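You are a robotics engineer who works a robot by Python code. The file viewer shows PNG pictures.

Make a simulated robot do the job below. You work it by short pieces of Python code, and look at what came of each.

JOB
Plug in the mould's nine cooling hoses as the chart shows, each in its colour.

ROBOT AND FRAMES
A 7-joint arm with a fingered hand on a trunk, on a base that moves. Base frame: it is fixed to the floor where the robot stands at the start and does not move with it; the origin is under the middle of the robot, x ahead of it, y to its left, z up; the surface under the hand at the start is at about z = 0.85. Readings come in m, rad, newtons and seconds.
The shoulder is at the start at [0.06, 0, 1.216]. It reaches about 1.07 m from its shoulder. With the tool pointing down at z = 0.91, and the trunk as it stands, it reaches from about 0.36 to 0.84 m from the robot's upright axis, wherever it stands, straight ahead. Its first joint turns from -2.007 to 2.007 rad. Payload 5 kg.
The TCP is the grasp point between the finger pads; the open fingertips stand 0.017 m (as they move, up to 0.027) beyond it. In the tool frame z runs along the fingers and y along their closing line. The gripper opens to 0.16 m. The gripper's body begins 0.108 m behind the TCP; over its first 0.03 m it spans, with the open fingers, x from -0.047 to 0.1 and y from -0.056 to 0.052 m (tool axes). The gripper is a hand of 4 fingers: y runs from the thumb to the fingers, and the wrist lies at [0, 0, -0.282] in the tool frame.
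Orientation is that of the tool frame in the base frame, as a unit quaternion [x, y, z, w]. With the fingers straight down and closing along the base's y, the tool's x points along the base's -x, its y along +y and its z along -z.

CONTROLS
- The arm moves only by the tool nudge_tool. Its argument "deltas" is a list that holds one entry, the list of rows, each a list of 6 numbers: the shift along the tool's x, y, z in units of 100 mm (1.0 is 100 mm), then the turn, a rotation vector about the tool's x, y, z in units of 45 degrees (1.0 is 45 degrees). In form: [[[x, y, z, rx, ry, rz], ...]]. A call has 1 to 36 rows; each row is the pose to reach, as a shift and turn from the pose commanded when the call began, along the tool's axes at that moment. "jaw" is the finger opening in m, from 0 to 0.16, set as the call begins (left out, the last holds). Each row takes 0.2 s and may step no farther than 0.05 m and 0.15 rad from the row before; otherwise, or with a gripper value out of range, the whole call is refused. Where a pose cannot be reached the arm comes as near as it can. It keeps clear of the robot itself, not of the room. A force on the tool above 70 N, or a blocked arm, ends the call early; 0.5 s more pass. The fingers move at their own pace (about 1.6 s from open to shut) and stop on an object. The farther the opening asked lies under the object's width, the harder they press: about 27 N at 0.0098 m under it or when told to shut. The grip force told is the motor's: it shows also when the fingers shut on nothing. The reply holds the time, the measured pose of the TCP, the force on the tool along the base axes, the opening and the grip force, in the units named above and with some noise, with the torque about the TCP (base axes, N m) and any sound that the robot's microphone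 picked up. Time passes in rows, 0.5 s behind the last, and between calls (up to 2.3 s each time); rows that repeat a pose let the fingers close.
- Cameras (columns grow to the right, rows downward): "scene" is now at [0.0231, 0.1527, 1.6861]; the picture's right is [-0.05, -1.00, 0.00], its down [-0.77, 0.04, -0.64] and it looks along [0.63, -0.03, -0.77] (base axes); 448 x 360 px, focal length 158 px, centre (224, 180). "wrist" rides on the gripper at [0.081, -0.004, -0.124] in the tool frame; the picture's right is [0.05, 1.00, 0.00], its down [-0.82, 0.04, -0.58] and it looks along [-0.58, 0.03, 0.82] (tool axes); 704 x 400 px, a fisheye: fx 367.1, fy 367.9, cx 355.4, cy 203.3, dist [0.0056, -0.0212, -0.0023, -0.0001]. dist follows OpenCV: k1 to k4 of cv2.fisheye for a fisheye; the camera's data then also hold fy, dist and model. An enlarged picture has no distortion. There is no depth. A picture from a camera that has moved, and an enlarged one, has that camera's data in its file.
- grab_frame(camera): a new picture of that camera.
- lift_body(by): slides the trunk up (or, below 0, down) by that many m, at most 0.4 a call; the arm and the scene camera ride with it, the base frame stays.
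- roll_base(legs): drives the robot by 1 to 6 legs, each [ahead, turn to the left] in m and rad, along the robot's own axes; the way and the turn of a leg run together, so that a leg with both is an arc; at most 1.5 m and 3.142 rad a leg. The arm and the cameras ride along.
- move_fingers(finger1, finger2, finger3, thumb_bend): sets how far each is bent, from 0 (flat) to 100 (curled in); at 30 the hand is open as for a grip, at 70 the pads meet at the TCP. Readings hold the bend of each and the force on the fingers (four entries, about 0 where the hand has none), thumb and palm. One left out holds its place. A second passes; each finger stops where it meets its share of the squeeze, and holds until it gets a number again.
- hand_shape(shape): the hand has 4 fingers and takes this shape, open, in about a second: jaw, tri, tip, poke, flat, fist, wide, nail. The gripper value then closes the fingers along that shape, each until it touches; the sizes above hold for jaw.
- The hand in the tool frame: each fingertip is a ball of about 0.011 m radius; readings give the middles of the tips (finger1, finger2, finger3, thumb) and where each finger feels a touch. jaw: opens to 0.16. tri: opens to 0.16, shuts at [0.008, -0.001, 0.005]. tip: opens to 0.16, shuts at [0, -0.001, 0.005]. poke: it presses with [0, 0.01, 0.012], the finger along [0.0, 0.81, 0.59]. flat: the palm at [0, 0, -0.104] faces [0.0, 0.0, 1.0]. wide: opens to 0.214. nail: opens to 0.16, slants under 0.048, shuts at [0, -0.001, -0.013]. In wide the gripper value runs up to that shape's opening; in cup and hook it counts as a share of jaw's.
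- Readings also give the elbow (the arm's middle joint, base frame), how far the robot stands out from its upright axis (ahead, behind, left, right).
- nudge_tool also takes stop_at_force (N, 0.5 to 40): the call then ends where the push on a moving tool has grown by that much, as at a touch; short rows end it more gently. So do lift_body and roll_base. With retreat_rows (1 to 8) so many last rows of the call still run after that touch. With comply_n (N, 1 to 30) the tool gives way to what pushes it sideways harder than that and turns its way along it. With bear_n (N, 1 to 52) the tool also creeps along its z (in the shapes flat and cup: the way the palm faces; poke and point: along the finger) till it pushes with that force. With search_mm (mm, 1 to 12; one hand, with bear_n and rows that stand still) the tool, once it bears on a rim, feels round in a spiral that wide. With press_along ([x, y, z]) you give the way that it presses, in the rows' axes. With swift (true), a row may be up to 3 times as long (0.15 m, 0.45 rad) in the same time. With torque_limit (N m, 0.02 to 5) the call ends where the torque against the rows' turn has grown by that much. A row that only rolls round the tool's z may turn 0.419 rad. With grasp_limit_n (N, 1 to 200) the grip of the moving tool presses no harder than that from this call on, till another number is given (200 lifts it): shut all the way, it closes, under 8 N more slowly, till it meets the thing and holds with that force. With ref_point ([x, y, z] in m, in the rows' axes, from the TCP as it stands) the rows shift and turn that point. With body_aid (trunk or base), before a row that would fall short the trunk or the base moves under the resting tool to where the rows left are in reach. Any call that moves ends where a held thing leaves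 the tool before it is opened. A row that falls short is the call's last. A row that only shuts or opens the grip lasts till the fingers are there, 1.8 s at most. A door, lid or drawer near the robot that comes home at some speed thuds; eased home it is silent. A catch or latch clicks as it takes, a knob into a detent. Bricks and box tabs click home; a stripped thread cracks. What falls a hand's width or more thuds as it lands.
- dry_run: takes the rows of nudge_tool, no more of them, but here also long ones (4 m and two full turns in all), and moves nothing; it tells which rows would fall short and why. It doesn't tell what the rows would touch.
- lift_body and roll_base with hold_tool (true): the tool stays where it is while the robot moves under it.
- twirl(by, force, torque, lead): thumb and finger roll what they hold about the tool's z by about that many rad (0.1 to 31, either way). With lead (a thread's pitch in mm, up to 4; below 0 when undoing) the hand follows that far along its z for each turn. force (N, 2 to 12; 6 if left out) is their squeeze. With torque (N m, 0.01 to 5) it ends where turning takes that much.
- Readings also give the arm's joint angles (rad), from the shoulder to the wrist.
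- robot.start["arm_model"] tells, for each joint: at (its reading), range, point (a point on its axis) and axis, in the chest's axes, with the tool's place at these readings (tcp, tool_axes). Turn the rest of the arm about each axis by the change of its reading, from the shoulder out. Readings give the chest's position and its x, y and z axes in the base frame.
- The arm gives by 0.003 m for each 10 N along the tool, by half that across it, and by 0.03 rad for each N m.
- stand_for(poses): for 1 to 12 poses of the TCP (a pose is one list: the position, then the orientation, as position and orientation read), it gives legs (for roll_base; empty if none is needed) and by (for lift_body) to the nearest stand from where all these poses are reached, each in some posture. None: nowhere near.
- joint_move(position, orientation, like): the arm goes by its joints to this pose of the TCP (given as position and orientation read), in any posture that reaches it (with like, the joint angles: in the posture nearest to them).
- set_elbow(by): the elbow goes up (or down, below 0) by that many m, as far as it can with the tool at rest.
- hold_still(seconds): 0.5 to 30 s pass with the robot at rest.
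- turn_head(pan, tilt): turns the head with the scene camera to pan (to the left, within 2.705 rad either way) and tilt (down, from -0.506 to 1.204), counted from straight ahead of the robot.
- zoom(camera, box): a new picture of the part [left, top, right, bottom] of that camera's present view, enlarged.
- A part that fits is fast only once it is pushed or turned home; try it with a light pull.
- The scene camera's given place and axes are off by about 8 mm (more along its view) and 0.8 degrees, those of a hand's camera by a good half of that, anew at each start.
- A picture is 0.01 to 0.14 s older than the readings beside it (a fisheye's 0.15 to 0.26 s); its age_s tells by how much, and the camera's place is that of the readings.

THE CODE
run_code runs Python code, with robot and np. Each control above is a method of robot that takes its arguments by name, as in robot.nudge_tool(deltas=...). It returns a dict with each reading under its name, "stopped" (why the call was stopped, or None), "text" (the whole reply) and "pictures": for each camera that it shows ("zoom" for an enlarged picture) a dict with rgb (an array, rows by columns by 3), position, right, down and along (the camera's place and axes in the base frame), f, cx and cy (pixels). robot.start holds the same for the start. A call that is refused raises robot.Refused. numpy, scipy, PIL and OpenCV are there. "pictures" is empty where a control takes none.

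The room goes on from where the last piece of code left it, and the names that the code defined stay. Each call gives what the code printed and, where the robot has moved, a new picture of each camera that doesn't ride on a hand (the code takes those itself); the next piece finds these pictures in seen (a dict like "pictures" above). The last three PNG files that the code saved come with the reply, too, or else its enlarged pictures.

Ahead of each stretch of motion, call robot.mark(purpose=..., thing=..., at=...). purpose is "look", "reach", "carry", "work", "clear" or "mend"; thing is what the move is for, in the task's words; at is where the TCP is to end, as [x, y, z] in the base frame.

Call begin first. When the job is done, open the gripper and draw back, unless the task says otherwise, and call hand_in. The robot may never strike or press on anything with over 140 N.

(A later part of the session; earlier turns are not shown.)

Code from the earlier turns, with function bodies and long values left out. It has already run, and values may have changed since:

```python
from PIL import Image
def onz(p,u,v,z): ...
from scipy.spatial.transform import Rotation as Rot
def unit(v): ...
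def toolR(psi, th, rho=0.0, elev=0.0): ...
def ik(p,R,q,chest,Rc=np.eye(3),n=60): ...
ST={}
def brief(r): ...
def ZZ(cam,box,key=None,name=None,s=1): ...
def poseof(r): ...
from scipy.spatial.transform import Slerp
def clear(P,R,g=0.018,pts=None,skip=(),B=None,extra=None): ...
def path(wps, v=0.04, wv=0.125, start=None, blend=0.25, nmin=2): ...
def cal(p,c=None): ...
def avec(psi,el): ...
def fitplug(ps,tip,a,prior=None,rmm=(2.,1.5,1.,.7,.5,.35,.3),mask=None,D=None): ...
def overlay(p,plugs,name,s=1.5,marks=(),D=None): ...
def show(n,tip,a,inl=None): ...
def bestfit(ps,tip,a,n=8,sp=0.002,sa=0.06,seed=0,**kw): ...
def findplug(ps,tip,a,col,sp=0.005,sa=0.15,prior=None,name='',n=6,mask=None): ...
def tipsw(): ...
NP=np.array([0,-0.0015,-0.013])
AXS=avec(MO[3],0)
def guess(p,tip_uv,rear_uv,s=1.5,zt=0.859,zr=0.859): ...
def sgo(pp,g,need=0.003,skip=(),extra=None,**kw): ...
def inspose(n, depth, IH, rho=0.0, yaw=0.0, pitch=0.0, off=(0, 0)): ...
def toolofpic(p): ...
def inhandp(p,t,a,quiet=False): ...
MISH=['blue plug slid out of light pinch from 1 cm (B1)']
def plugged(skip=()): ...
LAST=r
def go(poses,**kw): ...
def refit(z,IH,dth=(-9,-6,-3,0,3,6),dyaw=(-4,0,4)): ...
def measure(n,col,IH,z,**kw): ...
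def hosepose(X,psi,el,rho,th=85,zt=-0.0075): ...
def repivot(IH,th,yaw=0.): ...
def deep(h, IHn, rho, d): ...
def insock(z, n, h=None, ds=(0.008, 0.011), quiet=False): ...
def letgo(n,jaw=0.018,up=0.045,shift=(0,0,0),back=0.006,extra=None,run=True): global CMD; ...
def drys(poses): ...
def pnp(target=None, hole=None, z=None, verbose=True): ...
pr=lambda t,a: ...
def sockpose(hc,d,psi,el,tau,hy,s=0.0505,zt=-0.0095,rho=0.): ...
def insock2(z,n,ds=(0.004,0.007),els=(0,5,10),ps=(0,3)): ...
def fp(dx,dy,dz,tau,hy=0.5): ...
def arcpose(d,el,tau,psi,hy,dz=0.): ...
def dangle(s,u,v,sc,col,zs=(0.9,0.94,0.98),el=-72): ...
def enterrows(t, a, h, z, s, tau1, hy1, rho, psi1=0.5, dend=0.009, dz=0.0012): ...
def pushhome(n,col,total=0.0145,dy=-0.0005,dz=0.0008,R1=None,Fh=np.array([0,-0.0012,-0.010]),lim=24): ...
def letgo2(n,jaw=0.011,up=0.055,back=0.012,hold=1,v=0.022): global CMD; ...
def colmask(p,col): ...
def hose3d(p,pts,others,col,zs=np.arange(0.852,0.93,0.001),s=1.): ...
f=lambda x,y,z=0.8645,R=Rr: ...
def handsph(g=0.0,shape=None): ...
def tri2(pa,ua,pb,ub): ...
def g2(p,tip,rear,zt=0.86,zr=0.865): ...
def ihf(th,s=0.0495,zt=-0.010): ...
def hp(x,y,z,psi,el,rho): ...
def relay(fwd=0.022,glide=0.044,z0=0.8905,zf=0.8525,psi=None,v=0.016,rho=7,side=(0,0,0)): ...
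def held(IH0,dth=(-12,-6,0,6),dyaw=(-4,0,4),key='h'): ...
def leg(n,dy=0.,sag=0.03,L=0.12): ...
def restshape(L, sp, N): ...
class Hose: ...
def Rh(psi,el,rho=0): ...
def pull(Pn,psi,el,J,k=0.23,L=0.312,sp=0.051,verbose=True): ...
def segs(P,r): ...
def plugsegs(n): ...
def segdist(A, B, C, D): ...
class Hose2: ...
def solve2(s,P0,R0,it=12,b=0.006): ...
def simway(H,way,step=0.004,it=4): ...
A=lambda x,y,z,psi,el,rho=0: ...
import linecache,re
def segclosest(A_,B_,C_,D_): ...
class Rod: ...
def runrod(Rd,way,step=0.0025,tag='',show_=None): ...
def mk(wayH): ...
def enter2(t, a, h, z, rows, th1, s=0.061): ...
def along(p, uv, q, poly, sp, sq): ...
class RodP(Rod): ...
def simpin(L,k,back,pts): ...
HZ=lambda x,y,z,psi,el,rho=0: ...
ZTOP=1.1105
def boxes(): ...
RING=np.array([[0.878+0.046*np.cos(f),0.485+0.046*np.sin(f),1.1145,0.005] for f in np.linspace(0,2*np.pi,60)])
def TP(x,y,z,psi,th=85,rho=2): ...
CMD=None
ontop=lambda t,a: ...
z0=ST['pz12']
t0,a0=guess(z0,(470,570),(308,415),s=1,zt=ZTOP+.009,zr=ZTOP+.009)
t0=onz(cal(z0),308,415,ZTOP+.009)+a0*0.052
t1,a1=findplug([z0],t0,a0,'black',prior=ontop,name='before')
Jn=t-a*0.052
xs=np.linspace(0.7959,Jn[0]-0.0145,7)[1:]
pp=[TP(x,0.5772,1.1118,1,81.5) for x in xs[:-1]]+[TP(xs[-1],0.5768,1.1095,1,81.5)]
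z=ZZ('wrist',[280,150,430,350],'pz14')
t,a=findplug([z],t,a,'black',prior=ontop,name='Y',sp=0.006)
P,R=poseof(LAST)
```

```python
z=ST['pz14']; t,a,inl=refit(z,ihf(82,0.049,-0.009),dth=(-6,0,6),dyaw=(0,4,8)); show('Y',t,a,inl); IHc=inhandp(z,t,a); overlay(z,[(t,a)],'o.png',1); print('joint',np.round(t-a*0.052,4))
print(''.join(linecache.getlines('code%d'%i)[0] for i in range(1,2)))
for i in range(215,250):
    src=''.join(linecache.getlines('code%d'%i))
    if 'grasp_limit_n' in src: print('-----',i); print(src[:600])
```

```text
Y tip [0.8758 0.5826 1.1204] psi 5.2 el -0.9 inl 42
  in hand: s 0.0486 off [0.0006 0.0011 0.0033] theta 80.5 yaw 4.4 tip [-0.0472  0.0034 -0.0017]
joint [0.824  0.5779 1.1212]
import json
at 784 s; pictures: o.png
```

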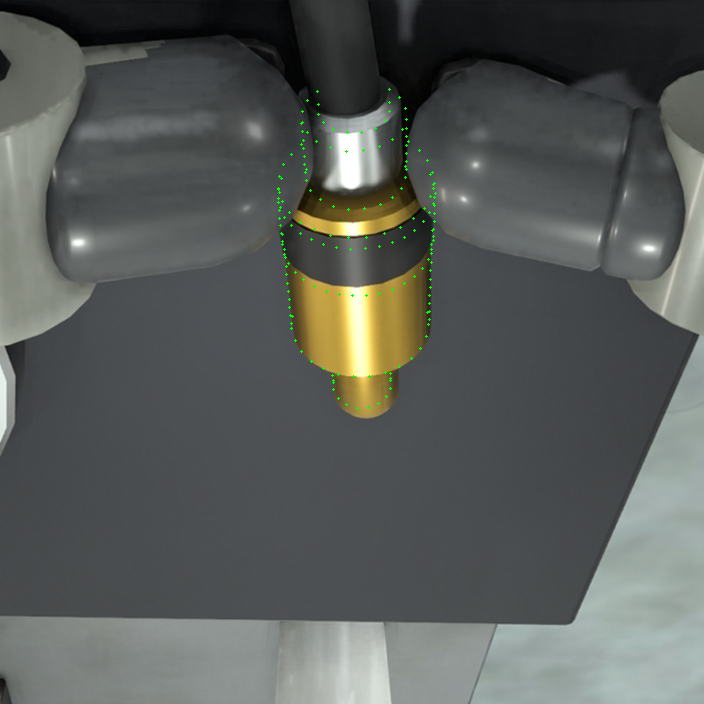

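```python
err=np.array([-0.0005,0.0,0])
pp=[TP(0.8292,0.577,1.1108,1,81.5)]*2+[TP(x,y,1.1112,3,82.5) for x,y in((0.826,0.575),(0.821,0.571),(0.815,0.566),(0.809,0.561),(0.804,0.557),(0.801,0.555))]; drys(pp)
r=sgo(pp,0.0125,-0.004,extra=dict(ring=RING),exact=True,jaw=0.0125); tipsw()
z=ZZ('wrist',[280,150,430,350],'pz15'); t,a,inl=refit(z,ihf(85,0.05,-0.008),dth=(-6,0,6,12),dyaw=(-6,0,6)); show('Y',t,a,inl); IHc=inhandp(z,t,a); overlay(z,[(t,a)],'o.png',1); print('joint',np.round(t-a*0.052,4))
```

```text
dry: every row is in reach
8 rows; ik err 0.0001 q [-0.28  0.94  0.32  0.82 -0.73  1.53 -1.54] 
  clear: [(0.0014, ('th', 'top'), 0), (0.0031, ('f2', 'top'), 0), (0.0085, ('th', 'ring'), 0), (0.0122, ('f1', 'postL'), 0), (0.0198, ('f3', 'postL'), 4), (0.022, ('th', 'mould'), 0)]
t 786.1 pos [0.803, 0.5573, 1.1121] F [-0.4, 0.4, 1.2] T [0.02, 0.0, 0.0] gap 0.0133 gf 0.1 q [-0.279, 0.923, 0.314, 0.838, -0.731, 1.518, -1.531] stopped None
  > touch: [-, [-0.0031, 0.0084, -0.0091], -, [0.0033, -0.0102, -0.0045]]
  > joints allow a turn about the tool's z of: [4.887, -1.571]
  err mm [0.1 0.3 0.9] deg 0.45
[[0.0296, 0.1232, -0.0157], [0.0006, 0.0171, -0.0129], [-0.0297, 0.1243, -0.0149], [-0.0002, -0.0191, -0.0136]] [0.0, 0.5, 0.1, 0.0, 1.2, 0.0] z [1.1272, 1.1253, 1.1344, 1.125]
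Y tip [0.8482 0.5609 1.1241] psi 6.8 el 1.9 inl 46
  in hand: s 0.0473 off [0.0002 0.0005 0.002 ] theta 84.0 yaw 4.0 tip [-0.0467  0.0023 -0.0061]
joint [0.7966 0.5547 1.1224]
at 786 s; pictures: scene, o.png
```

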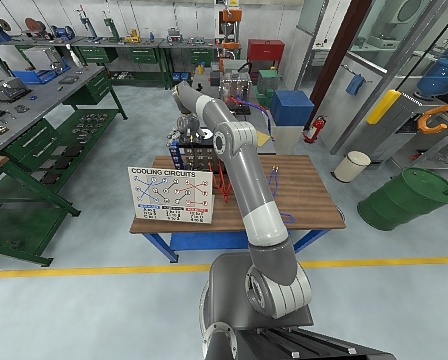

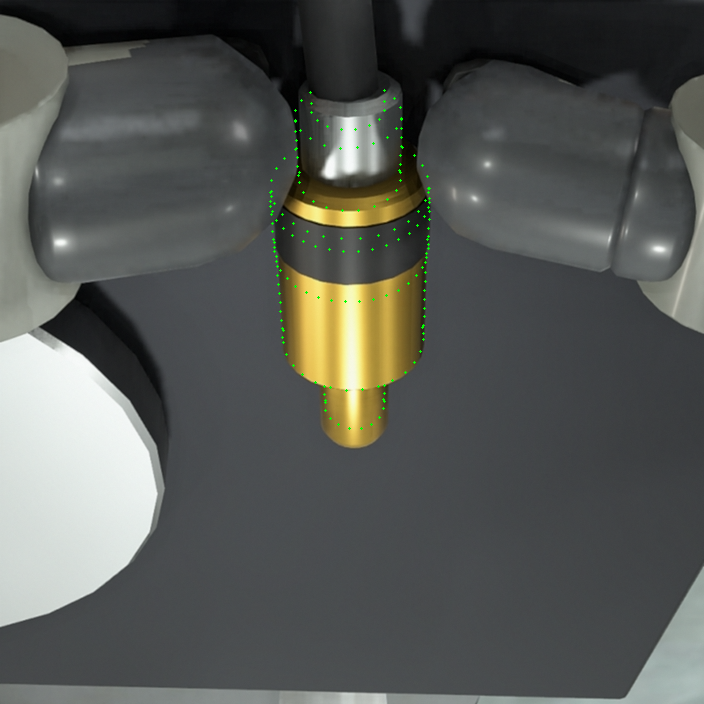

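```python
P0,R0=CMD; fw=avec(np.radians(5),0); zb=ST['pz15']
r=go([(P0-fw*d+[0,0,0.0003],R0) for d in(0.0015,0.003,0.004)],exact=True); tipsw()
z=ZZ('wrist',[280,150,430,350],'pz16')
res=[refit(z,ihf(th_,s_,-0.007),dth=(-4,0,4),dyaw=(0,4)) for th_ in(92,100) for s_ in(0.047,0.051)]; res.sort(key=lambda o:-o[2]); t,a,inl=res[0]; show('Y',t,a,inl); IHc=inhandp(z,t,a); print('joint',np.round(t-a*0.052,4))
im=overlay(z,[(t,a)],None,1); S_=Image.new('RGB',(1408,704)); S_.paste(Image.fromarray(zb['rgb']),(0,0)); S_.paste(im,(704,0)); S_.save('o.png')
```

```text
t 787.1 pos [0.7986, 0.5568, 1.1109] F [-0.2, 0.1, 0.0] T [-0.01, -0.01, 0.02] gap 0.0125 gf 0.1 q [-0.276, 0.909, 0.316, 0.867, -0.726, 1.501, -1.518] stopped None
  > touch: [-, [-0.003, 0.0083, -0.0089], -, [0.0, -0.0092, -0.0065]]
  > joints allow a turn about the tool's z of: [4.887, -1.571]
  err mm [-0.3  0.1 -0.6] deg 0.45
[[0.0296, 0.1232, -0.0157], [0.0006, 0.0171, -0.0129], [-0.0297, 0.1243, -0.0149], [-0.0002, -0.0191, -0.0136]] [0.0, 0.5, 0.0, 0.0, 1.2, 0.1] z [1.126, 1.1241, 1.1332, 1.1238]
Y tip [0.8425 0.5624 1.1303] psi 8.9 el 14.5 inl 97
  in hand: s 0.0467 off [-0.0007  0.0006  0.0067] theta 96.6 yaw 6.2 tip [-0.0468  0.0042 -0.0116]
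joint [0.7927 0.5546 1.1173]
at 787 s; pictures: scene, o.png
```

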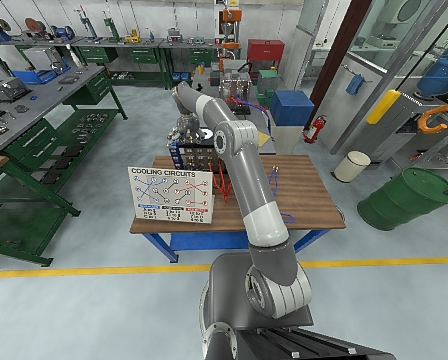

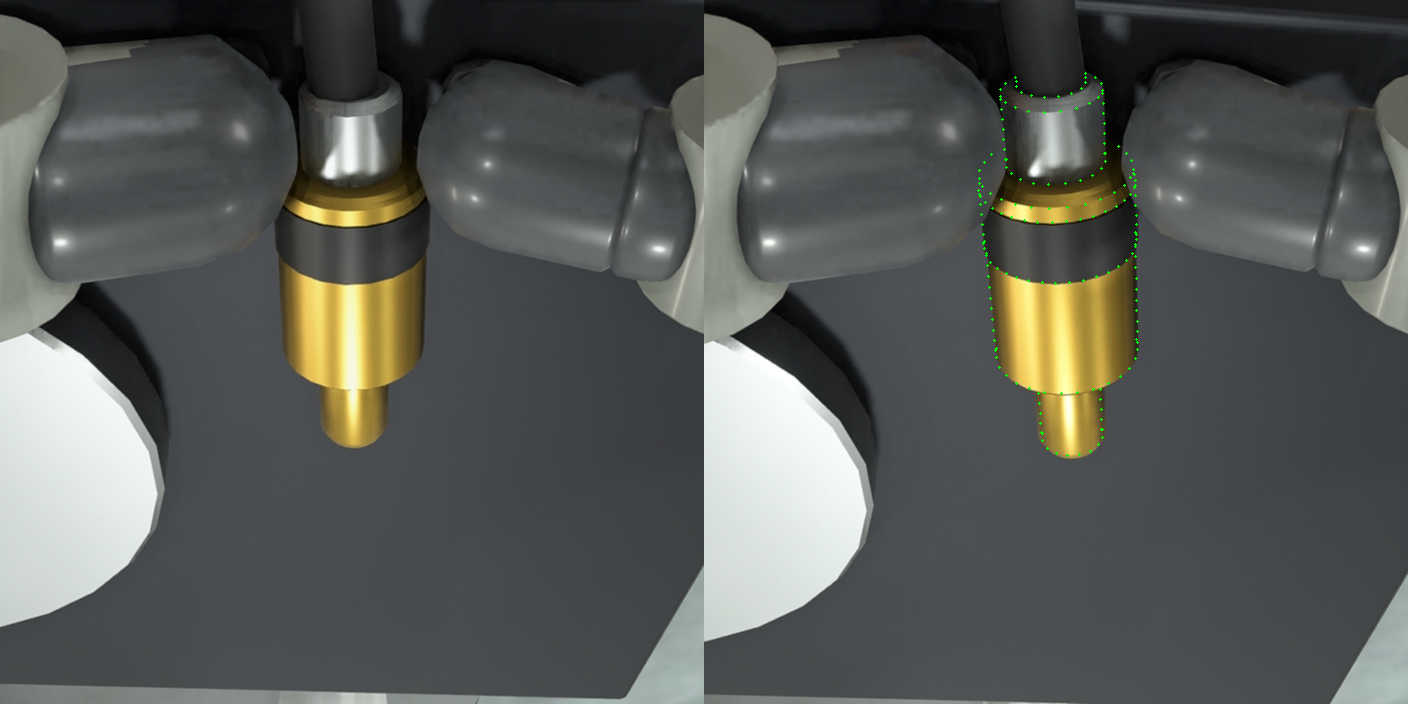

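```python
wp=[TP(0.812,0.569,1.1112,7,81),TP(0.832,0.583,1.1118,10,79),TP(0.846,0.591,1.1118,10,77.5)]
pp=path(wp,start=CMD,v=0.008,blend=0.1); drys(pp)
r=sgo(pp,0.0125,-0.004,extra=dict(ring=RING),exact=True); tipsw()
z=ZZ('wrist',[280,150,430,350],'pz17')
res=[refit(z,ihf(th_,0.047,-0.008),dth=(-4,0,4),dyaw=(0,4)) for th_ in(76,84,92)]; res.sort(key=lambda o:-o[2]); t,a,inl=res[0]; show('Y',t,a,inl); IHc=inhandp(z,t,a); print('joint',np.round(t-a*0.052,4)); overlay(z,[(t,a)],'o.png',1)
```

```text
dry: every row is in reach
10 rows; ik err 0.0002 q [-0.35  1.11  0.3   0.49 -0.79  1.61 -1.71] 
  clear: [(0.0018, ('th', 'top'), 2), (0.0036, ('f2', 'top'), 2), (0.0083, ('th', 'ring'), 7), (0.0144, ('f1', 'postL'), 8), (0.0202, ('f2', 'postL'), 9), (0.0202, ('f3', 'postL'), 0)]
t 789.6 pos [0.8483, 0.5926, 1.1123] F [-0.9, -1.0, 1.4] T [-0.02, -0.02, 0.0] gap 0.0125 gf 0.1 q [-0.361, 1.115, 0.293, 0.475, -0.791, 1.62, -1.716] stopped None
  > touch: [-, [-0.0009, 0.0081, -0.0084], -, [-0.0008, -0.0094, -0.0069]]
  > joints allow a turn about the tool's z of: [4.887, -1.222]
  err mm [-0.4 -0.8  0.5] deg 0.48
[[0.0296, 0.1232, -0.0157], [-0.0001, 0.0168, -0.0107], [-0.0297, 0.1243, -0.0149], [-0.0002, -0.0191, -0.0136]] [0.0, 0.7, 0.0, 0.0, 2.2, 0.0] z [1.1247, 1.1232, 1.1367, 1.1251]
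Y tip [0.8902 0.6071 1.1216] psi 19.5 el 2.8 inl 51
  in hand: s 0.0478 off [0.001  0.0001 0.0055] theta 80.1 yaw 9.7 tip [-0.0455  0.0066  0.0005]
joint [0.8412 0.5898 1.119 ]
at 790 s; pictures: scene, o.png
```

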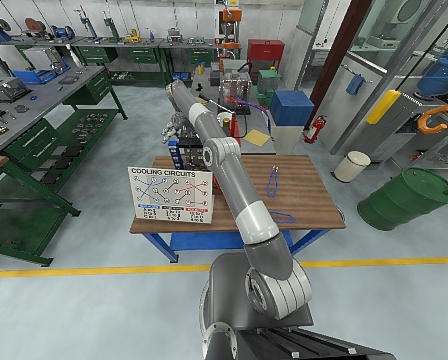

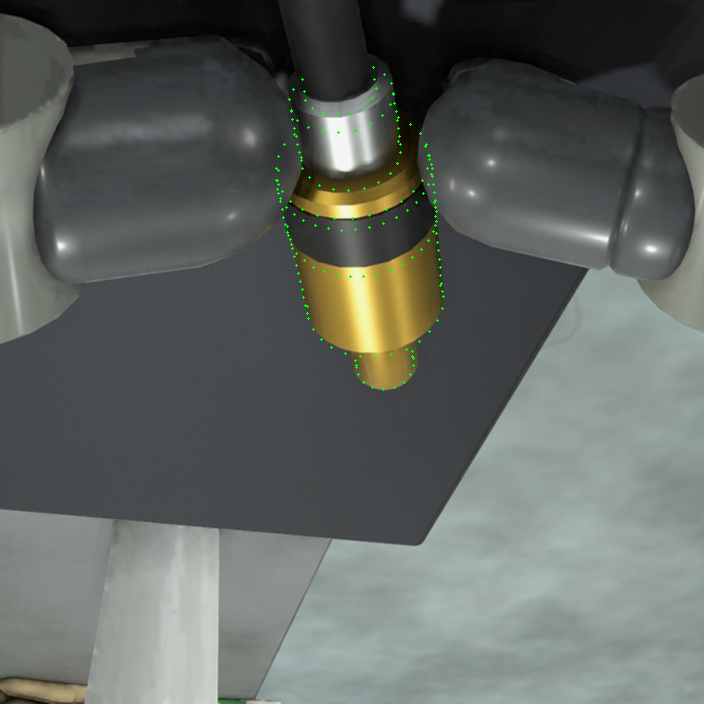

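```python
def widefit(z,ths,ss,zts,yaws):
    P,R=toolofpic(z); out=[]
    for th_ in ths:
        for s_ in ss:
            for zt_ in zts:
                for yw in yaws:
                    a_=unit([-np.sin(np.radians(th_)),np.sin(np.radians(yw)),np.cos(np.radians(th_))]); t_=np.array([0,-0.001,zt_])+a_*s_
                    try: out.append(fitplug([z],P+R@t_,R@a_,rmm=(1.2,.8,.5,.35,.3,.25)))
                    except Exception: pass
    out.sort(key=lambda o:-o[2]); return bestfit([z],out[0][0],out[0][1],n=4,sp=0.0005,sa=0.01,rmm=(.5,.35,.3,.25))
z=ST['pz17']; t,a,inl=widefit(z,(80,86,92),(0.044,0.046),(-0.005,-0.007,-0.009),(9,)); show('Y',t,a,inl); IHc=inhandp(z,t,a); print('joint',np.round(t-a*0.052,4)); overlay(z,[(t,a)],'o.png',1)
```

```text
Y tip [0.8887 0.6068 1.1226] psi 19.7 el 4.9 inl 86
  in hand: s 0.0462 off [0.0008 0.     0.006 ] theta 82.3 yaw 10.0 tip [-0.0442  0.0066 -0.0008]
joint [0.8399 0.5893 1.1182]
at 790 s; pictures: o.png
```

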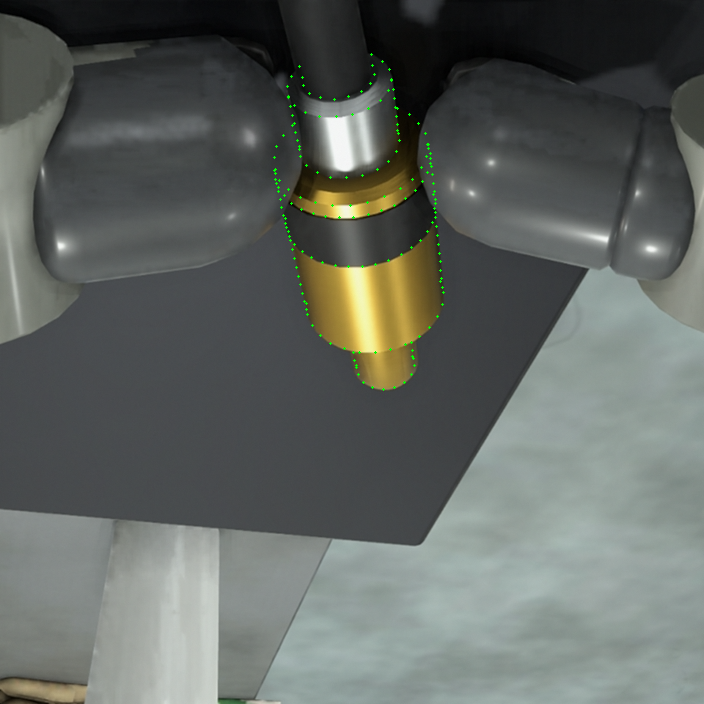

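```python
G=TP(0.8445,0.5905,1.1078,14,79.5,1.5); drys([G]); print(ik(*G,np.array(LAST['joint angles']),np.array(LAST['chest position']),np.array(LAST['chest axes']).T)[:2])
r=go([((CMD[0]+G[0])/2,Slerp([0,1],Rot.from_matrix([CMD[1],G[1]]))(0.5).as_matrix()),G,G],exact=True); tipsw()
r=go([G]*3,exact=True,jaw=0.002,grasp_limit_n=9); tipsw()
z=ZZ('wrist',[280,150,430,350],'pz18'); t,a,inl=widefit(z,(78,84,90),(0.047,0.050),(-0.007,-0.009),(0,5)); show('Y',t,a,inl); IH=inhandp(z,t,a); overlay(z,[(t,a)],'o.png',1)
```

```text
dry: every row is in reach
(array([-0.3808,  1.2017,  0.28  ,  0.307 , -0.8205,  1.7571, -1.8822]), np.float64(9.602077750982985e-05))
t 790.6 pos [0.846, 0.5933, 1.1101] F [-1.3, -1.2, 5.1] T [-0.05, 0.03, 0.0] gap 0.014 gf 0.0 q [-0.386, 1.211, 0.276, 0.272, -0.833, 1.787, -1.901] stopped None
  > touch: [-, [-0.0009, 0.0078, -0.008], -, [0.0037, -0.0114, -0.0058]]
  > joints allow a turn about the tool's z of: [4.887, -1.047]
  err mm [-0.7  0.4  2.3] deg 0.14
[[0.0296, 0.1232, -0.0157], [0.0005, 0.0165, -0.012], [-0.0297, 0.1243, -0.0149], [-0.0001, -0.0193, -0.0157]] [0.0, 1.2, 0.1, 0.1, 5.0, 0.0] z [1.1235, 1.1223, 1.1337, 1.125]
t 791.9 pos [0.8459, 0.5921, 1.1097] F [-1.0, -1.3, 4.0] T [0.17, 0.12, 0.02] gap 0.0087 gf 8.8 q [-0.386, 1.211, 0.276, 0.272, -0.831, 1.789, -1.902] stopped None
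  > mean force: [-0.51, -1.17, 4.32]
  > touch: [[0.0283, 0.1019, 0.0075], [-0.0036, 0.0059, -0.0091], -, [-0.0007, -0.01, -0.0094]]
  > joints allow a turn about the tool's z of: [4.887, -1.047]
  err mm [-0.8 -0.8  1.9] deg 0.15
[[0.0294, 0.1027, 0.0003], [-0.0003, 0.0142, -0.0126], [-0.0302, 0.1015, 0.001], [0.0, -0.017, -0.0152]] [2.2, 6.4, 0.0, 0.0, 8.1, 0.0] z [1.1069, 1.1225, 1.117, 1.1242]
Y tip [0.8908 0.6041 1.1231] psi 14.8 el 4.9 inl 73
  in hand: s 0.0495 off [0.0004 0.0006 0.004 ] theta 84.4 yaw 0.9 tip [-0.0488 -0.0002 -0.0042]
at 792 s; pictures: scene, o.png
```

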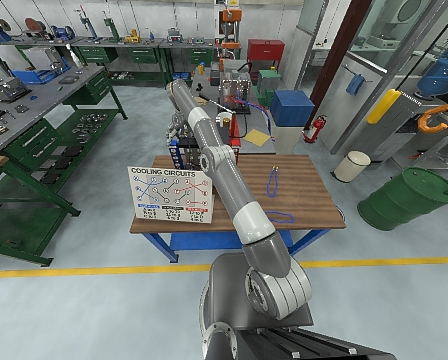

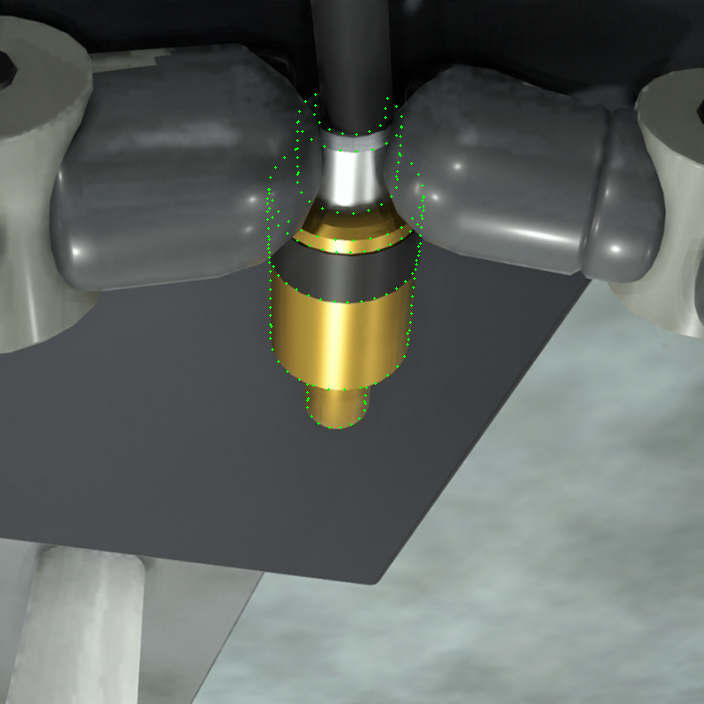

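```python
r=go([CMD]*3,exact=True,grasp_limit_n=200); tipsw()
z=ZZ('wrist',[280,150,430,350],'pz19'); t,a,inl=refit(z,IH,dth=(-4,0,4),dyaw=(0,)); show('Y',t,a,inl); IH=inhandp(z,t,a)
robot.mark(purpose='carry',thing='black plug to socket 3',at=[0.745,0.456,1.024])
pp=path([TP(0.84,0.589,1.1155,13,78,2),TP(0.822,0.578,1.1175,10,76,2),TP(0.805,0.565,1.1175,8,75,2)],start=CMD,v=0.009,blend=0.1); drys(pp)
r=sgo(pp,0.0087,-0.006,extra=dict(ring=RING),exact=True); tipsw()
z=ZZ('wrist',[280,150,430,350],'pz20'); t,a,inl=refit(z,IH,dth=(-12,-6,0,6,12),dyaw=(-4,0,4)); show('Y',t,a,inl); IH=inhandp(z,t,a); overlay(z,[(t,a)],'o.png',1)
```

```text
t 792.6 pos [0.8454, 0.5923, 1.11] F [-1.0, -0.4, 4.8] T [0.22, 0.15, 0.06] gap 0.0057 gf 26.8 q [-0.384, 1.211, 0.279, 0.272, -0.827, 1.791, -1.904] stopped None
  > mean force: [-1.86, -0.88, 4.73]
  > touch: [[0.0282, 0.0997, 0.0084], [-0.0041, 0.0053, -0.009], -, [-0.0019, -0.0078, -0.0086]]
  > joints allow a turn about the tool's z of: [4.887, -1.047]
  err mm [-1.3 -0.6  2.2] deg 0.36
[[0.0304, 0.1014, 0.0005], [-0.0004, 0.0119, -0.013], [-0.0304, 0.0961, 0.0036], [0.0, -0.0145, -0.0151]] [3.1, 21.2, 0.0, 0.1, 23.3, 0.0] z [1.1073, 1.1232, 1.1151, 1.1244]
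Y tip [0.8896 0.6052 1.1275] psi 14.9 el 7.8 inl 71
  in hand: s 0.0498 off [0.0002 0.0008 0.0044] theta 87.3 yaw 1.0 tip [-0.0495  0.0001 -0.0062]
dry: every row is in reach
8 rows; ik err 0.0002 q [-0.25  0.84  0.35  1.01 -0.71  1.28 -1.47] 
  clear: [(-0.0079, ('f1', 'postL'), 0), (0.0015, ('th', 'top'), 0), (0.0029, ('f2', 'top'), 0), (0.0047, ('f3', 'postL'), 0), (0.01, ('th', 'ring'), 0), (0.0182, ('f1', 'top'), 5)]
NOT RUN
[[0.0304, 0.1014, 0.0005], [-0.0004, 0.0119, -0.013], [-0.0304, 0.0961, 0.0036], [0.0, -0.0145, -0.0151]] [3.1, 21.2, 0.0, 0.1, 23.3, 0.0] z [1.1073, 1.1232, 1.1151, 1.1244]
Y tip [0.8896 0.6052 1.1274] psi 14.9 el 7.8 inl 70
  in hand: s 0.0499 off [0.0002 0.0008 0.0045] theta 87.3 yaw 1.0 tip [-0.0496  0.0001 -0.0062]
at 793 s; pictures: scene, o.png
```

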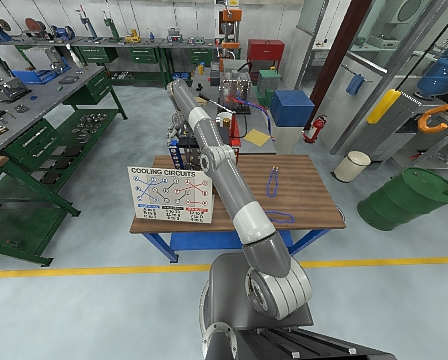

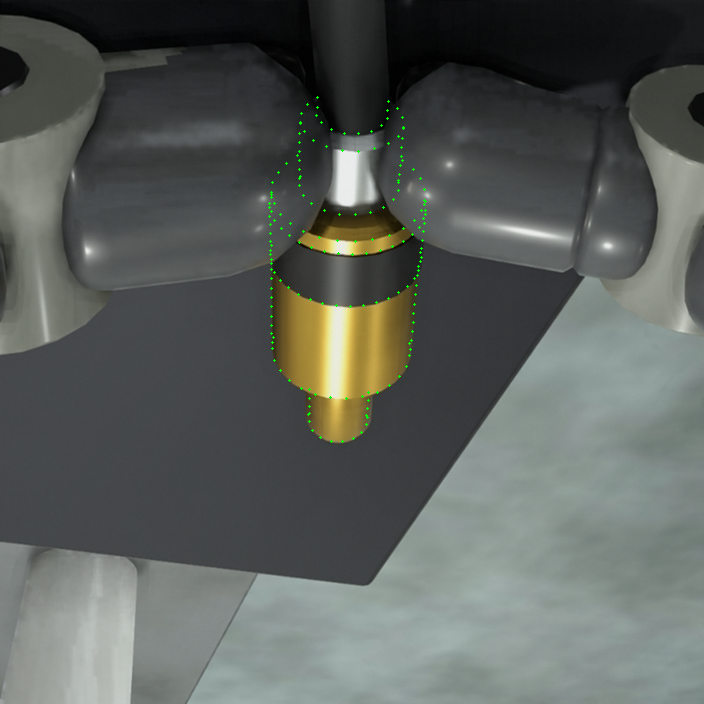

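```python
MISH.append('an idle finger rested on the blue post top (3 N)')
pp=path([TP(0.841,0.589,1.1165,13,78,5),TP(0.822,0.578,1.1185,10,76,5),TP(0.805,0.565,1.1185,8,75,4)],start=CMD,v=0.009,blend=0.1); drys(pp)
r=sgo(pp,0.0057,-0.008,extra=dict(ring=RING),exact=True); tipsw()
z=ZZ('wrist',[280,150,430,350],'pz20'); t,a,inl=refit(z,IH,dth=(-12,-6,0,6,12),dyaw=(-4,0,4)); show('Y',t,a,inl); IH=inhandp(z,t,a); overlay(z,[(t,a)],'o.png',1)
```

```text
dry: every row is in reach
8 rows; ik err 0.0002 q [-0.23  0.83  0.37  1.02 -0.68  1.26 -1.47] 
  clear: [(-0.0078, ('f1', 'postL'), 0), (0.0015, ('th', 'top'), 0), (0.0034, ('f2', 'top'), 0), (0.0067, ('f3', 'postL'), 0), (0.0104, ('th', 'ring'), 0), (0.0205, ('f1', 'top'), 6)]
t 794.7 pos [0.8074, 0.5682, 1.1185] F [0.0, -1.4, 0.1] T [0.02, -0.01, -0.02] gap 0.0041 gf 24.3 q [-0.22, 0.831, 0.394, 1.025, -0.707, 1.262, -1.457] stopped None
  > touch: [-, [-0.0022, 0.0045, -0.009], -, [-0.0014, -0.0058, -0.0098]]
  > joints allow a turn about the tool's z of: [5.236, -1.571]
  err mm [-0.9  0.4  0. ] deg 0.34
[[0.0301, 0.0937, 0.0053], [0.0001, 0.013, -0.0127], [-0.03, 0.0951, 0.0053], [0.0008, -0.0153, -0.0135]] [0.0, 13.3, 0.1, 0.0, 13.4, 0.0] z [1.1116, 1.1315, 1.1273, 1.1303]
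Y tip [0.8531 0.5736 1.1369] psi 8.2 el 13.5 inl 66
  in hand: s 0.0503 off [0.0002 0.0012 0.0066] theta 88.6 yaw 1.2 tip [-0.0501  0.0008 -0.0052]
at 795 s; pictures: scene, o.png
```

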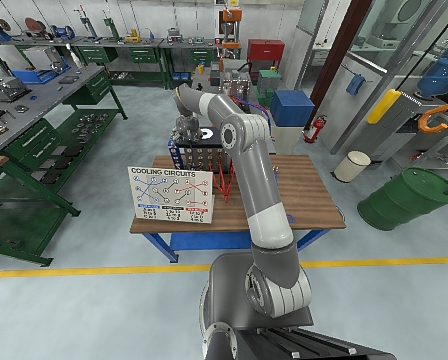

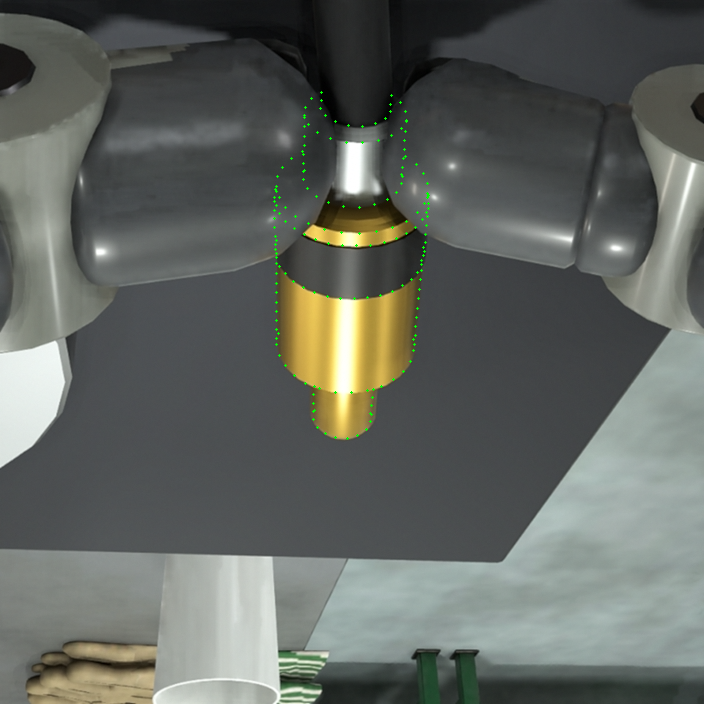

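```python
r=robot.hold_still(seconds=1.5); LAST=r; brief(r); tipsw()
z=ZZ('wrist',[280,150,430,350],'pz21'); t,a,inl=refit(z,IH,dth=(-8,-4,0,4,8),dyaw=(0,)); show('Y',t,a,inl); IH=inhandp(z,t,a); overlay(z,[(t,a)],'o.png',1)
```

```text
t 796.2 pos [0.8075, 0.5682, 1.1184] F [-0.5, 0.1, -1.3] T [-0.02, -0.05, -0.03] gap 0.0031 gf 27.0 q [-0.22, 0.833, 0.394, 1.023, -0.707, 1.264, -1.457] stopped None
  > mean force: [-0.71, -0.21, -0.95]
  > touch: [-, [-0.0023, 0.0065, -0.0093], -, [-0.002, -0.0063, -0.0094]]
[[0.0301, 0.0937, 0.0053], [0.0001, 0.013, -0.0127], [-0.0314, 0.0954, 0.0037], [0.0004, -0.0146, -0.0144]] [0.1, 20.9, 0.0, 0.0, 21.2, 0.0] z [1.1116, 1.1315, 1.1291, 1.1312]
Y tip [0.853  0.5741 1.1378] psi 8.3 el 14.6 inl 65
  in hand: s 0.0502 off [0.0001 0.0016 0.0066] theta 89.7 yaw 1.3 tip [-0.0501  0.0013 -0.0061]
at 796 s; pictures: scene, o.png
```

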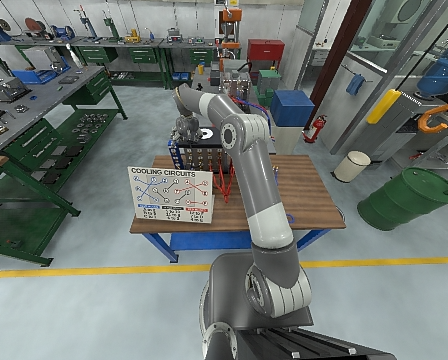

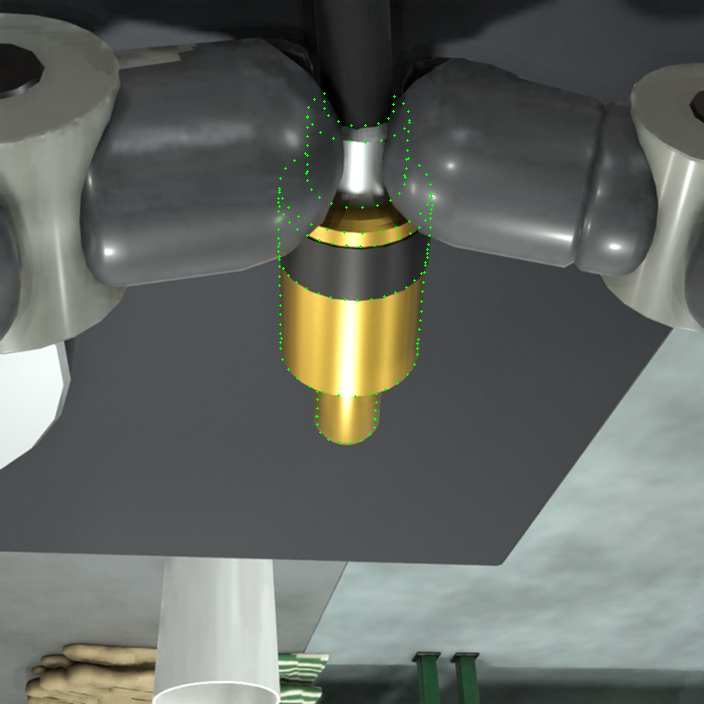

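```python
IHd=repivot(IH,80,0); G=inspose('3',-0.024,IHd,0,0,0); G=(G[0]-[0.001,0,0],G[1]); print(np.round(G[0],4))
for th_ in(72,76,80,84): print(th_,clear(*inspose('3',0.0135,repivot(IH,th_,0),0,0,0),0.003,extra=plugged())[:3])
wp=[(np.array([0.775,0.545,1.122]),toolR(6,75,4)),(np.array([0.735,0.515,1.118]),toolR(3,76,2)),(np.array([0.72,0.48,1.08]),toolR(0,79,0)),(np.array([0.719,0.459,1.04]),G[1]),G]
pp=path(wp,start=CMD,v=0.016,blend=0.15); drys(pp); print('tip',[np.round(P+R@IH[0],3).tolist() for P,R in pp[2:9]])
r=sgo(pp,0.003,0.004,exact=True); tipsw()
if r:
    z=ZZ('wrist',[280,150,430,330]); ZLAST=z; t,a,h,IH=measure('3','black',IH,z,dth=(-24,-16,-8,0,6),dyaw=(-4,0,4)); s=ZZ('scene',[185,125,235,185],'d12','s.png',1.5)
```

```text
[0.7211 0.456  1.0279]
72 [(-0.0039, 'f3', 'mould'), (-0.0026, 'f3', 'top'), (0.0056, 'th', 'p4')]
76 [(-0.0052, 'f3', 'top'), (-0.0037, 'f3', 'mould'), (0.0055, 'th', 'p4')]
80 [(-0.0068, 'f3', 'top'), (-0.0034, 'f3', 'mould'), (0.0055, 'th', 'p4')]
84 [(-0.0101, 'f3', 'top'), (-0.0029, 'f3', 'mould'), (0.0054, 'th', 'p4')]
dry: every row is in reach
tip [[0.826, 0.553, 1.14], [0.814, 0.544, 1.14], [0.802, 0.534, 1.139], [0.791, 0.525, 1.137], [0.782, 0.515, 1.132], [0.777, 0.505, 1.122], [0.773, 0.495, 1.11]]
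15 rows; ik err 0.0002 q [-0.08  0.66  0.36  1.56 -0.64  0.96 -1.22] 
  clear: [(0.009, ('th', 'top'), 0), (0.0095, ('f3', 'top'), 4), (0.0113, ('f2', 'top'), 0), (0.0151, ('f3', 'postL'), 0), (0.0176, ('th', 'p4'), 14), (0.0226, ('f1', 'top'), 0)]
t 799.6 pos [0.7215, 0.4561, 1.0285] F [0.7, -0.5, 0.5] T [0.0, 0.0, -0.02] gap 0.0025 gf 26.9 q [-0.091, 0.654, 0.349, 1.562, -0.637, 0.962, -1.216] stopped None
  > touch: [-, [-0.0009, 0.0064, -0.0106], -, [-0.0019, -0.0057, -0.01]]
  > joints allow a turn about the tool's z of: [5.76, -1.92]
  err mm [0.4 0.1 0.6] deg 0.38
[[0.0301, 0.0937, 0.0053], [0.0001, 0.013, -0.0127], [-0.0314, 0.0954, 0.0037], [0.0004, -0.0146, -0.0144]] [0.1, 20.6, 0.0, 0.1, 20.7, 0.0] z [1.0175, 1.0409, 1.0298, 1.0427]
held tip [0.7676 0.4575 1.0448] psi 1.0 el 12.5 inl 57
  in hand: s 0.0500 off [-0.0002  0.0017  0.0068] theta 92.2 yaw 1.1 tip [-0.0502  0.0012 -0.0081]
  hole off [ 1.1 -0.5] ring [ 1.2 -1.2] r 5.2 sc 0.60  tip-hole mm [-27.5   0.6  11.1]
at 800 s; pictures: scene, o.png, s.png
```

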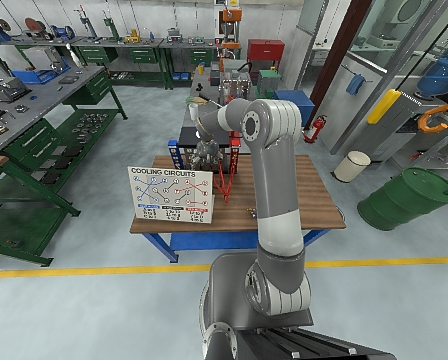

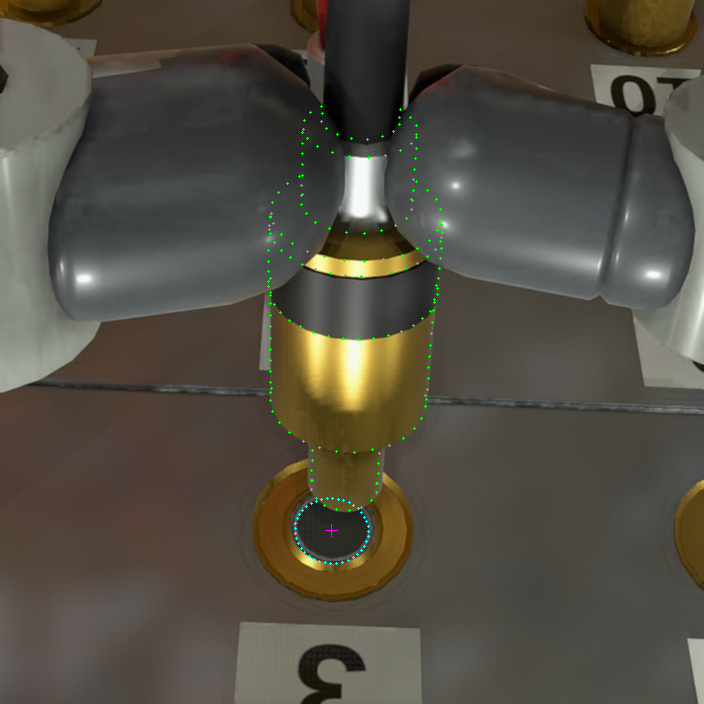

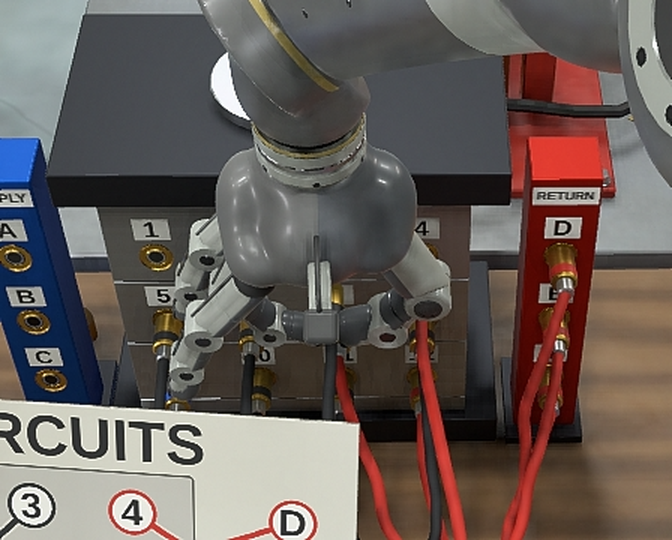

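```python
Pp,Rp=toolofpic(z); DC=CMD[0]-Pp; Fh=Rp.T@(t-a*0.05-Pp); R1=toolR(3,75,0)
tip=h+AXS*-0.009+[0,0,-0.009*np.tan(np.radians(12))*0.5]; G=(tip-avec(np.radians(2),np.radians(13.5))*0.05-R1@Fh+DC,R1)
robot.mark(purpose='work',thing='push the black plug into socket 3',at=[0.758,0.456,1.027])
r=sgo(path([G],start=CMD,v=0.009),0.003,0.002,exact=True); tipsw()
z=ZZ('wrist',[280,150,430,330]); ZLAST=z; t,a,h,IH=measure('3','black',IH,z,dth=(-8,-4,0,4),dyaw=(-4,0,4))
```

```text
5 rows; ik err 0.0002 q [-0.09  0.66  0.34  1.6  -0.66  0.81 -1.18] 
  clear: [(-0.0005, ('th', 'p4'), 4), (0.0212, ('f3', 'mould'), 4), (0.0216, ('f3', 'top'), 4), (0.0275, ('cam', 'chart'), 0), (0.0324, ('f3', 'p5'), 4), (0.0356, ('palm', 'top'), 4)]
NOT RUN
[[0.0301, 0.0937, 0.0053], [0.0001, 0.013, -0.0127], [-0.0314, 0.0954, 0.0037], [0.0004, -0.0146, -0.0144]] [0.1, 20.6, 0.0, 0.1, 20.7, 0.0] z [1.0175, 1.0409, 1.0298, 1.0427]
held tip [0.7672 0.4575 1.045 ] psi 1.0 el 12.3 inl 56
  in hand: s 0.0497 off [-0.0002  0.0017  0.0063] theta 92.0 yaw 1.2 tip [-0.0499  0.0012 -0.0084]
  hole off [ 1.1 -0.5] ring [ 1.2 -1.2] r 5.3 sc 0.64  tip-hole mm [-27.9   0.7  11.4]
at 800 s; pictures: o.png
```

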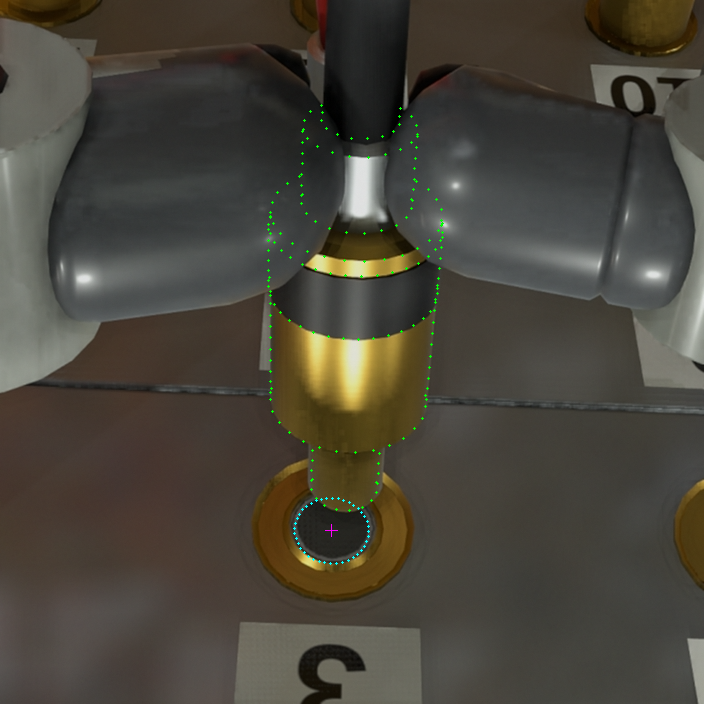

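```python
Pp,Rp=toolofpic(z); DC=CMD[0]-Pp; Fh=Rp.T@(t-a*0.05-Pp); out=[]; B_=boxes(); ex=plugged()
for rho in(0,-5,-10,-15):
    for th_ in(70,74,78,82):
        for yw in(2,4,6):
            R1=toolR(yw,th_,rho); c1=clear(h+AXS*0.003-avec(0.03,np.radians(13))*0.05-R1@Fh,R1,0.003,B=B_,extra=ex)[0]; c2=clear(h+AXS*0.0135-AXS*0.05-R1@Fh,R1,0.003,B=B_,extra=ex)[0]
            out.append((min(c1[0],c2[0]),rho,th_,yw,c1,c2))
out.sort(key=lambda o:-o[0])
for o in out[:14]: print(o)
print([o for o in out if o[1]==-10 and o[3]==4])
```

```text
(0.006, -10, 74, 6, (0.0064, 'th', 'p4'), (0.006, 'f3', 'mould'))
(0.0059, -10, 70, 6, (0.0061, 'th', 'p4'), (0.0059, 'f3', 'mould'))
(0.0057, -15, 70, 6, (0.009, 'th', 'p4'), (0.0057, 'f3', 'mould'))
(0.0057, -15, 74, 6, (0.009, 'th', 'p4'), (0.0057, 'f3', 'mould'))
(0.0049, -15, 78, 6, (0.0089, 'th', 'p4'), (0.0049, 'f3', 'top'))
(0.0031, -10, 78, 6, (0.0066, 'th', 'p4'), (0.0031, 'f3', 'top'))
(0.0027, -5, 74, 4, (0.0027, 'th', 'p4'), (0.0028, 'f3', 'mould'))
(0.0027, -10, 74, 4, (0.0066, 'th', 'p4'), (0.0027, 'f3', 'mould'))
(0.0026, -5, 78, 6, (0.0027, 'th', 'p4'), (0.0026, 'f3', 'top'))
(0.0026, -10, 70, 4, (0.006, 'th', 'p4'), (0.0026, 'f3', 'mould'))
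(0.0025, -5, 74, 6, (0.0025, 'th', 'p4'), (0.0059, 'f3', 'top'))
(0.0025, -15, 74, 4, (0.0092, 'th', 'p4'), (0.0025, 'f3', 'mould'))
(0.0025, -15, 78, 4, (0.0093, 'th', 'p4'), (0.0025, 'f3', 'top'))
(0.0024, -15, 70, 4, (0.0091, 'th', 'p4'), (0.0024, 'f3', 'mould'))
[(0.0027, -10, 74, 4, (0.0066, 'th', 'p4'), (0.0027, 'f3', 'mould')), (0.0026, -10, 70, 4, (0.006, 'th', 'p4'), (0.0026, 'f3', 'mould')), (0.0005, -10, 78, 4, (0.0068, 'th', 'p4'), (0.0005, 'f3', 'top')), (-0.003, -10, 82, 4, (0.0068, 'th', 'p4'), (-0.003, 'f3', 'top'))]
at 800 s; pictures: none, as the robot has not moved
```

```python
R1=toolR(3,75,-10)
tip=h+AXS*-0.009+[0,0,-0.001]; G=(tip-avec(np.radians(2),np.radians(13.5))*0.05-R1@Fh+DC,R1)
r=sgo(path([G],start=CMD,v=0.009,wv=0.07),0.003,0.002,exact=True); tipsw()
z=ZZ('wrist',[280,150,430,330]); ZLAST=z; t,a,h,IH=measure('3','black',IH,z,dth=(-8,-4,0,4),dyaw=(-4,0,4))
```

```text
5 rows; ik err 0.0001 q [-0.24  0.69  0.24  1.54 -0.82  0.95 -1.11] 
  clear: [(0.0061, ('th', 'p4'), 4), (0.0205, ('f3', 'p5'), 4), (0.0207, ('f3', 'mould'), 4), (0.0236, ('f3', 'p6'), 4), (0.0238, ('f3', 'top'), 4), (0.0272, ('cam', 'chart'), 0)]
t 801.0 pos [0.7414, 0.4524, 1.0154] F [-0.5, 0.4, -0.6] T [0.01, -0.02, -0.03] gap 0.0024 gf 11.6 q [-0.241, 0.693, 0.232, 1.532, -0.82, 0.958, -1.112] stopped None
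  > touch: [-, [-0.0011, 0.0062, -0.0085], -, [-0.0033, -0.0056, -0.0095]]
  > joints allow a turn about the tool's z of: [5.585, -1.92]
  err mm [ 0.6 -1.1  0.7] deg 0.35
[[0.0306, 0.0931, 0.0067], [-0.0002, 0.0128, -0.0111], [-0.0297, 0.0923, 0.0055], [-0.0004, -0.0146, -0.0134]] [0.1, 11.6, 0.1, 0.0, 11.5, 0.1] z [0.9848, 1.0237, 1.0014, 1.0308]
held tip [0.7865 0.4593 1.0335] psi 5.7 el 13.8 inl 60
  in hand: s 0.0499 off [0.0001 0.0016 0.0069] theta 89.0 yaw 0.4 tip [-0.0497  0.0005 -0.0052]
  hole off [0.  1.4] ring [0.2 0.6] r 5.3 sc 0.27  tip-hole mm [-8.6  3.3 -1.3]
at 801 s; pictures: scene, o.png
```

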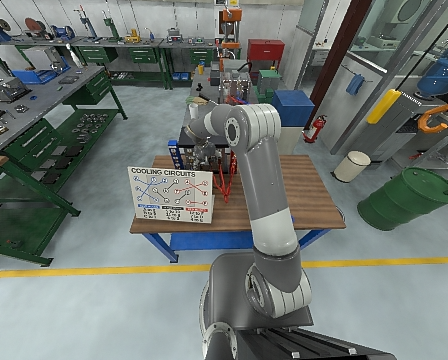

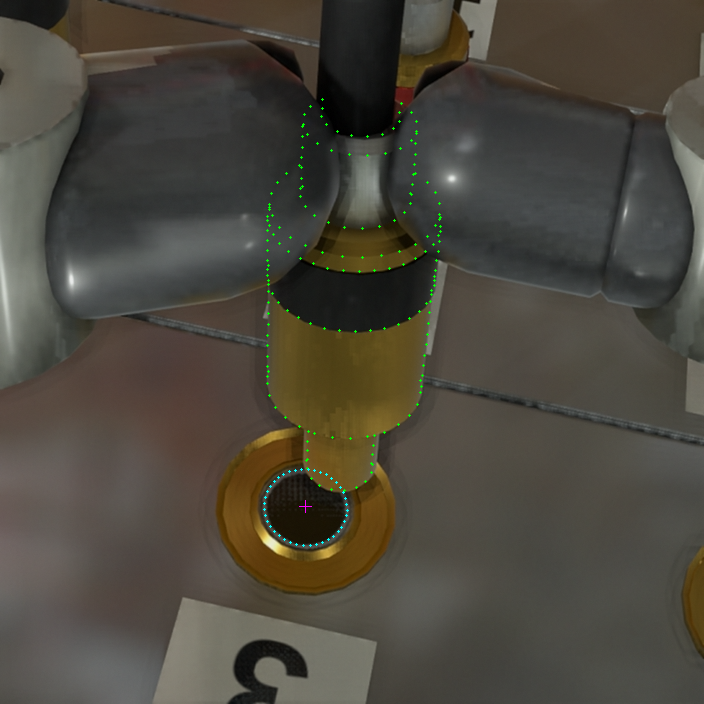

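```python
pp=enterrows(t,a,h,z,0.050,16,4.0,-10,psi1=3.0,dend=0.009,dz=0.0008); print([np.round(P,4).tolist() for P,R in pp])
r=sgo(pp,0.003,0.001,exact=True,stop_at_force=13); tipsw()
z=ZZ('wrist',[280,150,430,330]); t,a,h=insock2(z,'3',els=(0,4,8),ps=(2,5))
```

```text
[[0.7469, 0.4503, 1.016], [0.7504, 0.4503, 1.0161], [0.7534, 0.4503, 1.0165], [0.7537, 0.451, 1.0204], [0.755, 0.4518, 1.0246], [0.7569, 0.4525, 1.0287]]
6 rows; ik err 0.0001 q [-0.23  0.69  0.24  1.5  -0.82  0.97 -1.16] 
  clear: [(0.003, ('th', 'p4'), 0), (0.0063, ('f3', 'mould'), 5), (0.0079, ('f3', 'top'), 5), (0.0213, ('th', 'top'), 5), (0.0214, ('f1', 'p6'), 2), (0.0216, ('f3', 'p6'), 0)]
t 802.7 pos [0.756, 0.4519, 1.0259] F [-3.1, -0.7, -6.1] T [-0.01, 0.15, -0.05] gap 0.0007 gf 26.5 q [-0.229, 0.703, 0.239, 1.485, -0.819, 0.986, -1.171] stopped None
  > touch: [-, [-0.0025, 0.0059, -0.0048], -, [-0.0051, -0.0066, -0.0034]]
  > joints allow a turn about the tool's z of: [5.585, -1.92]
  err mm [-0.9 -0.6 -2.8] deg 0.96
[[0.0301, 0.0961, 0.0054], [-0.0002, 0.0128, -0.0111], [-0.0301, 0.095, 0.005], [-0.0004, -0.0146, -0.0134]] [0.1, 29.5, 0.0, 0.1, 25.0, 0.0] z [0.9957, 1.0342, 1.0118, 1.0414]
  hole off [-2.  -0.6]
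  depth 6.1 psi 3.2 el 2.4 inl 52
  depth 6.0 psi 3.2 el 2.4 inl 51
  depth 6.0 psi 3.2 el 2.4 inl 51
  in hand: s 0.0499 off [0.0012 0.0017 0.0052] theta 77.0 yaw -1.1 tip [-0.0474 -0.0007  0.0034]
at 803 s; pictures: scene, o.png
```

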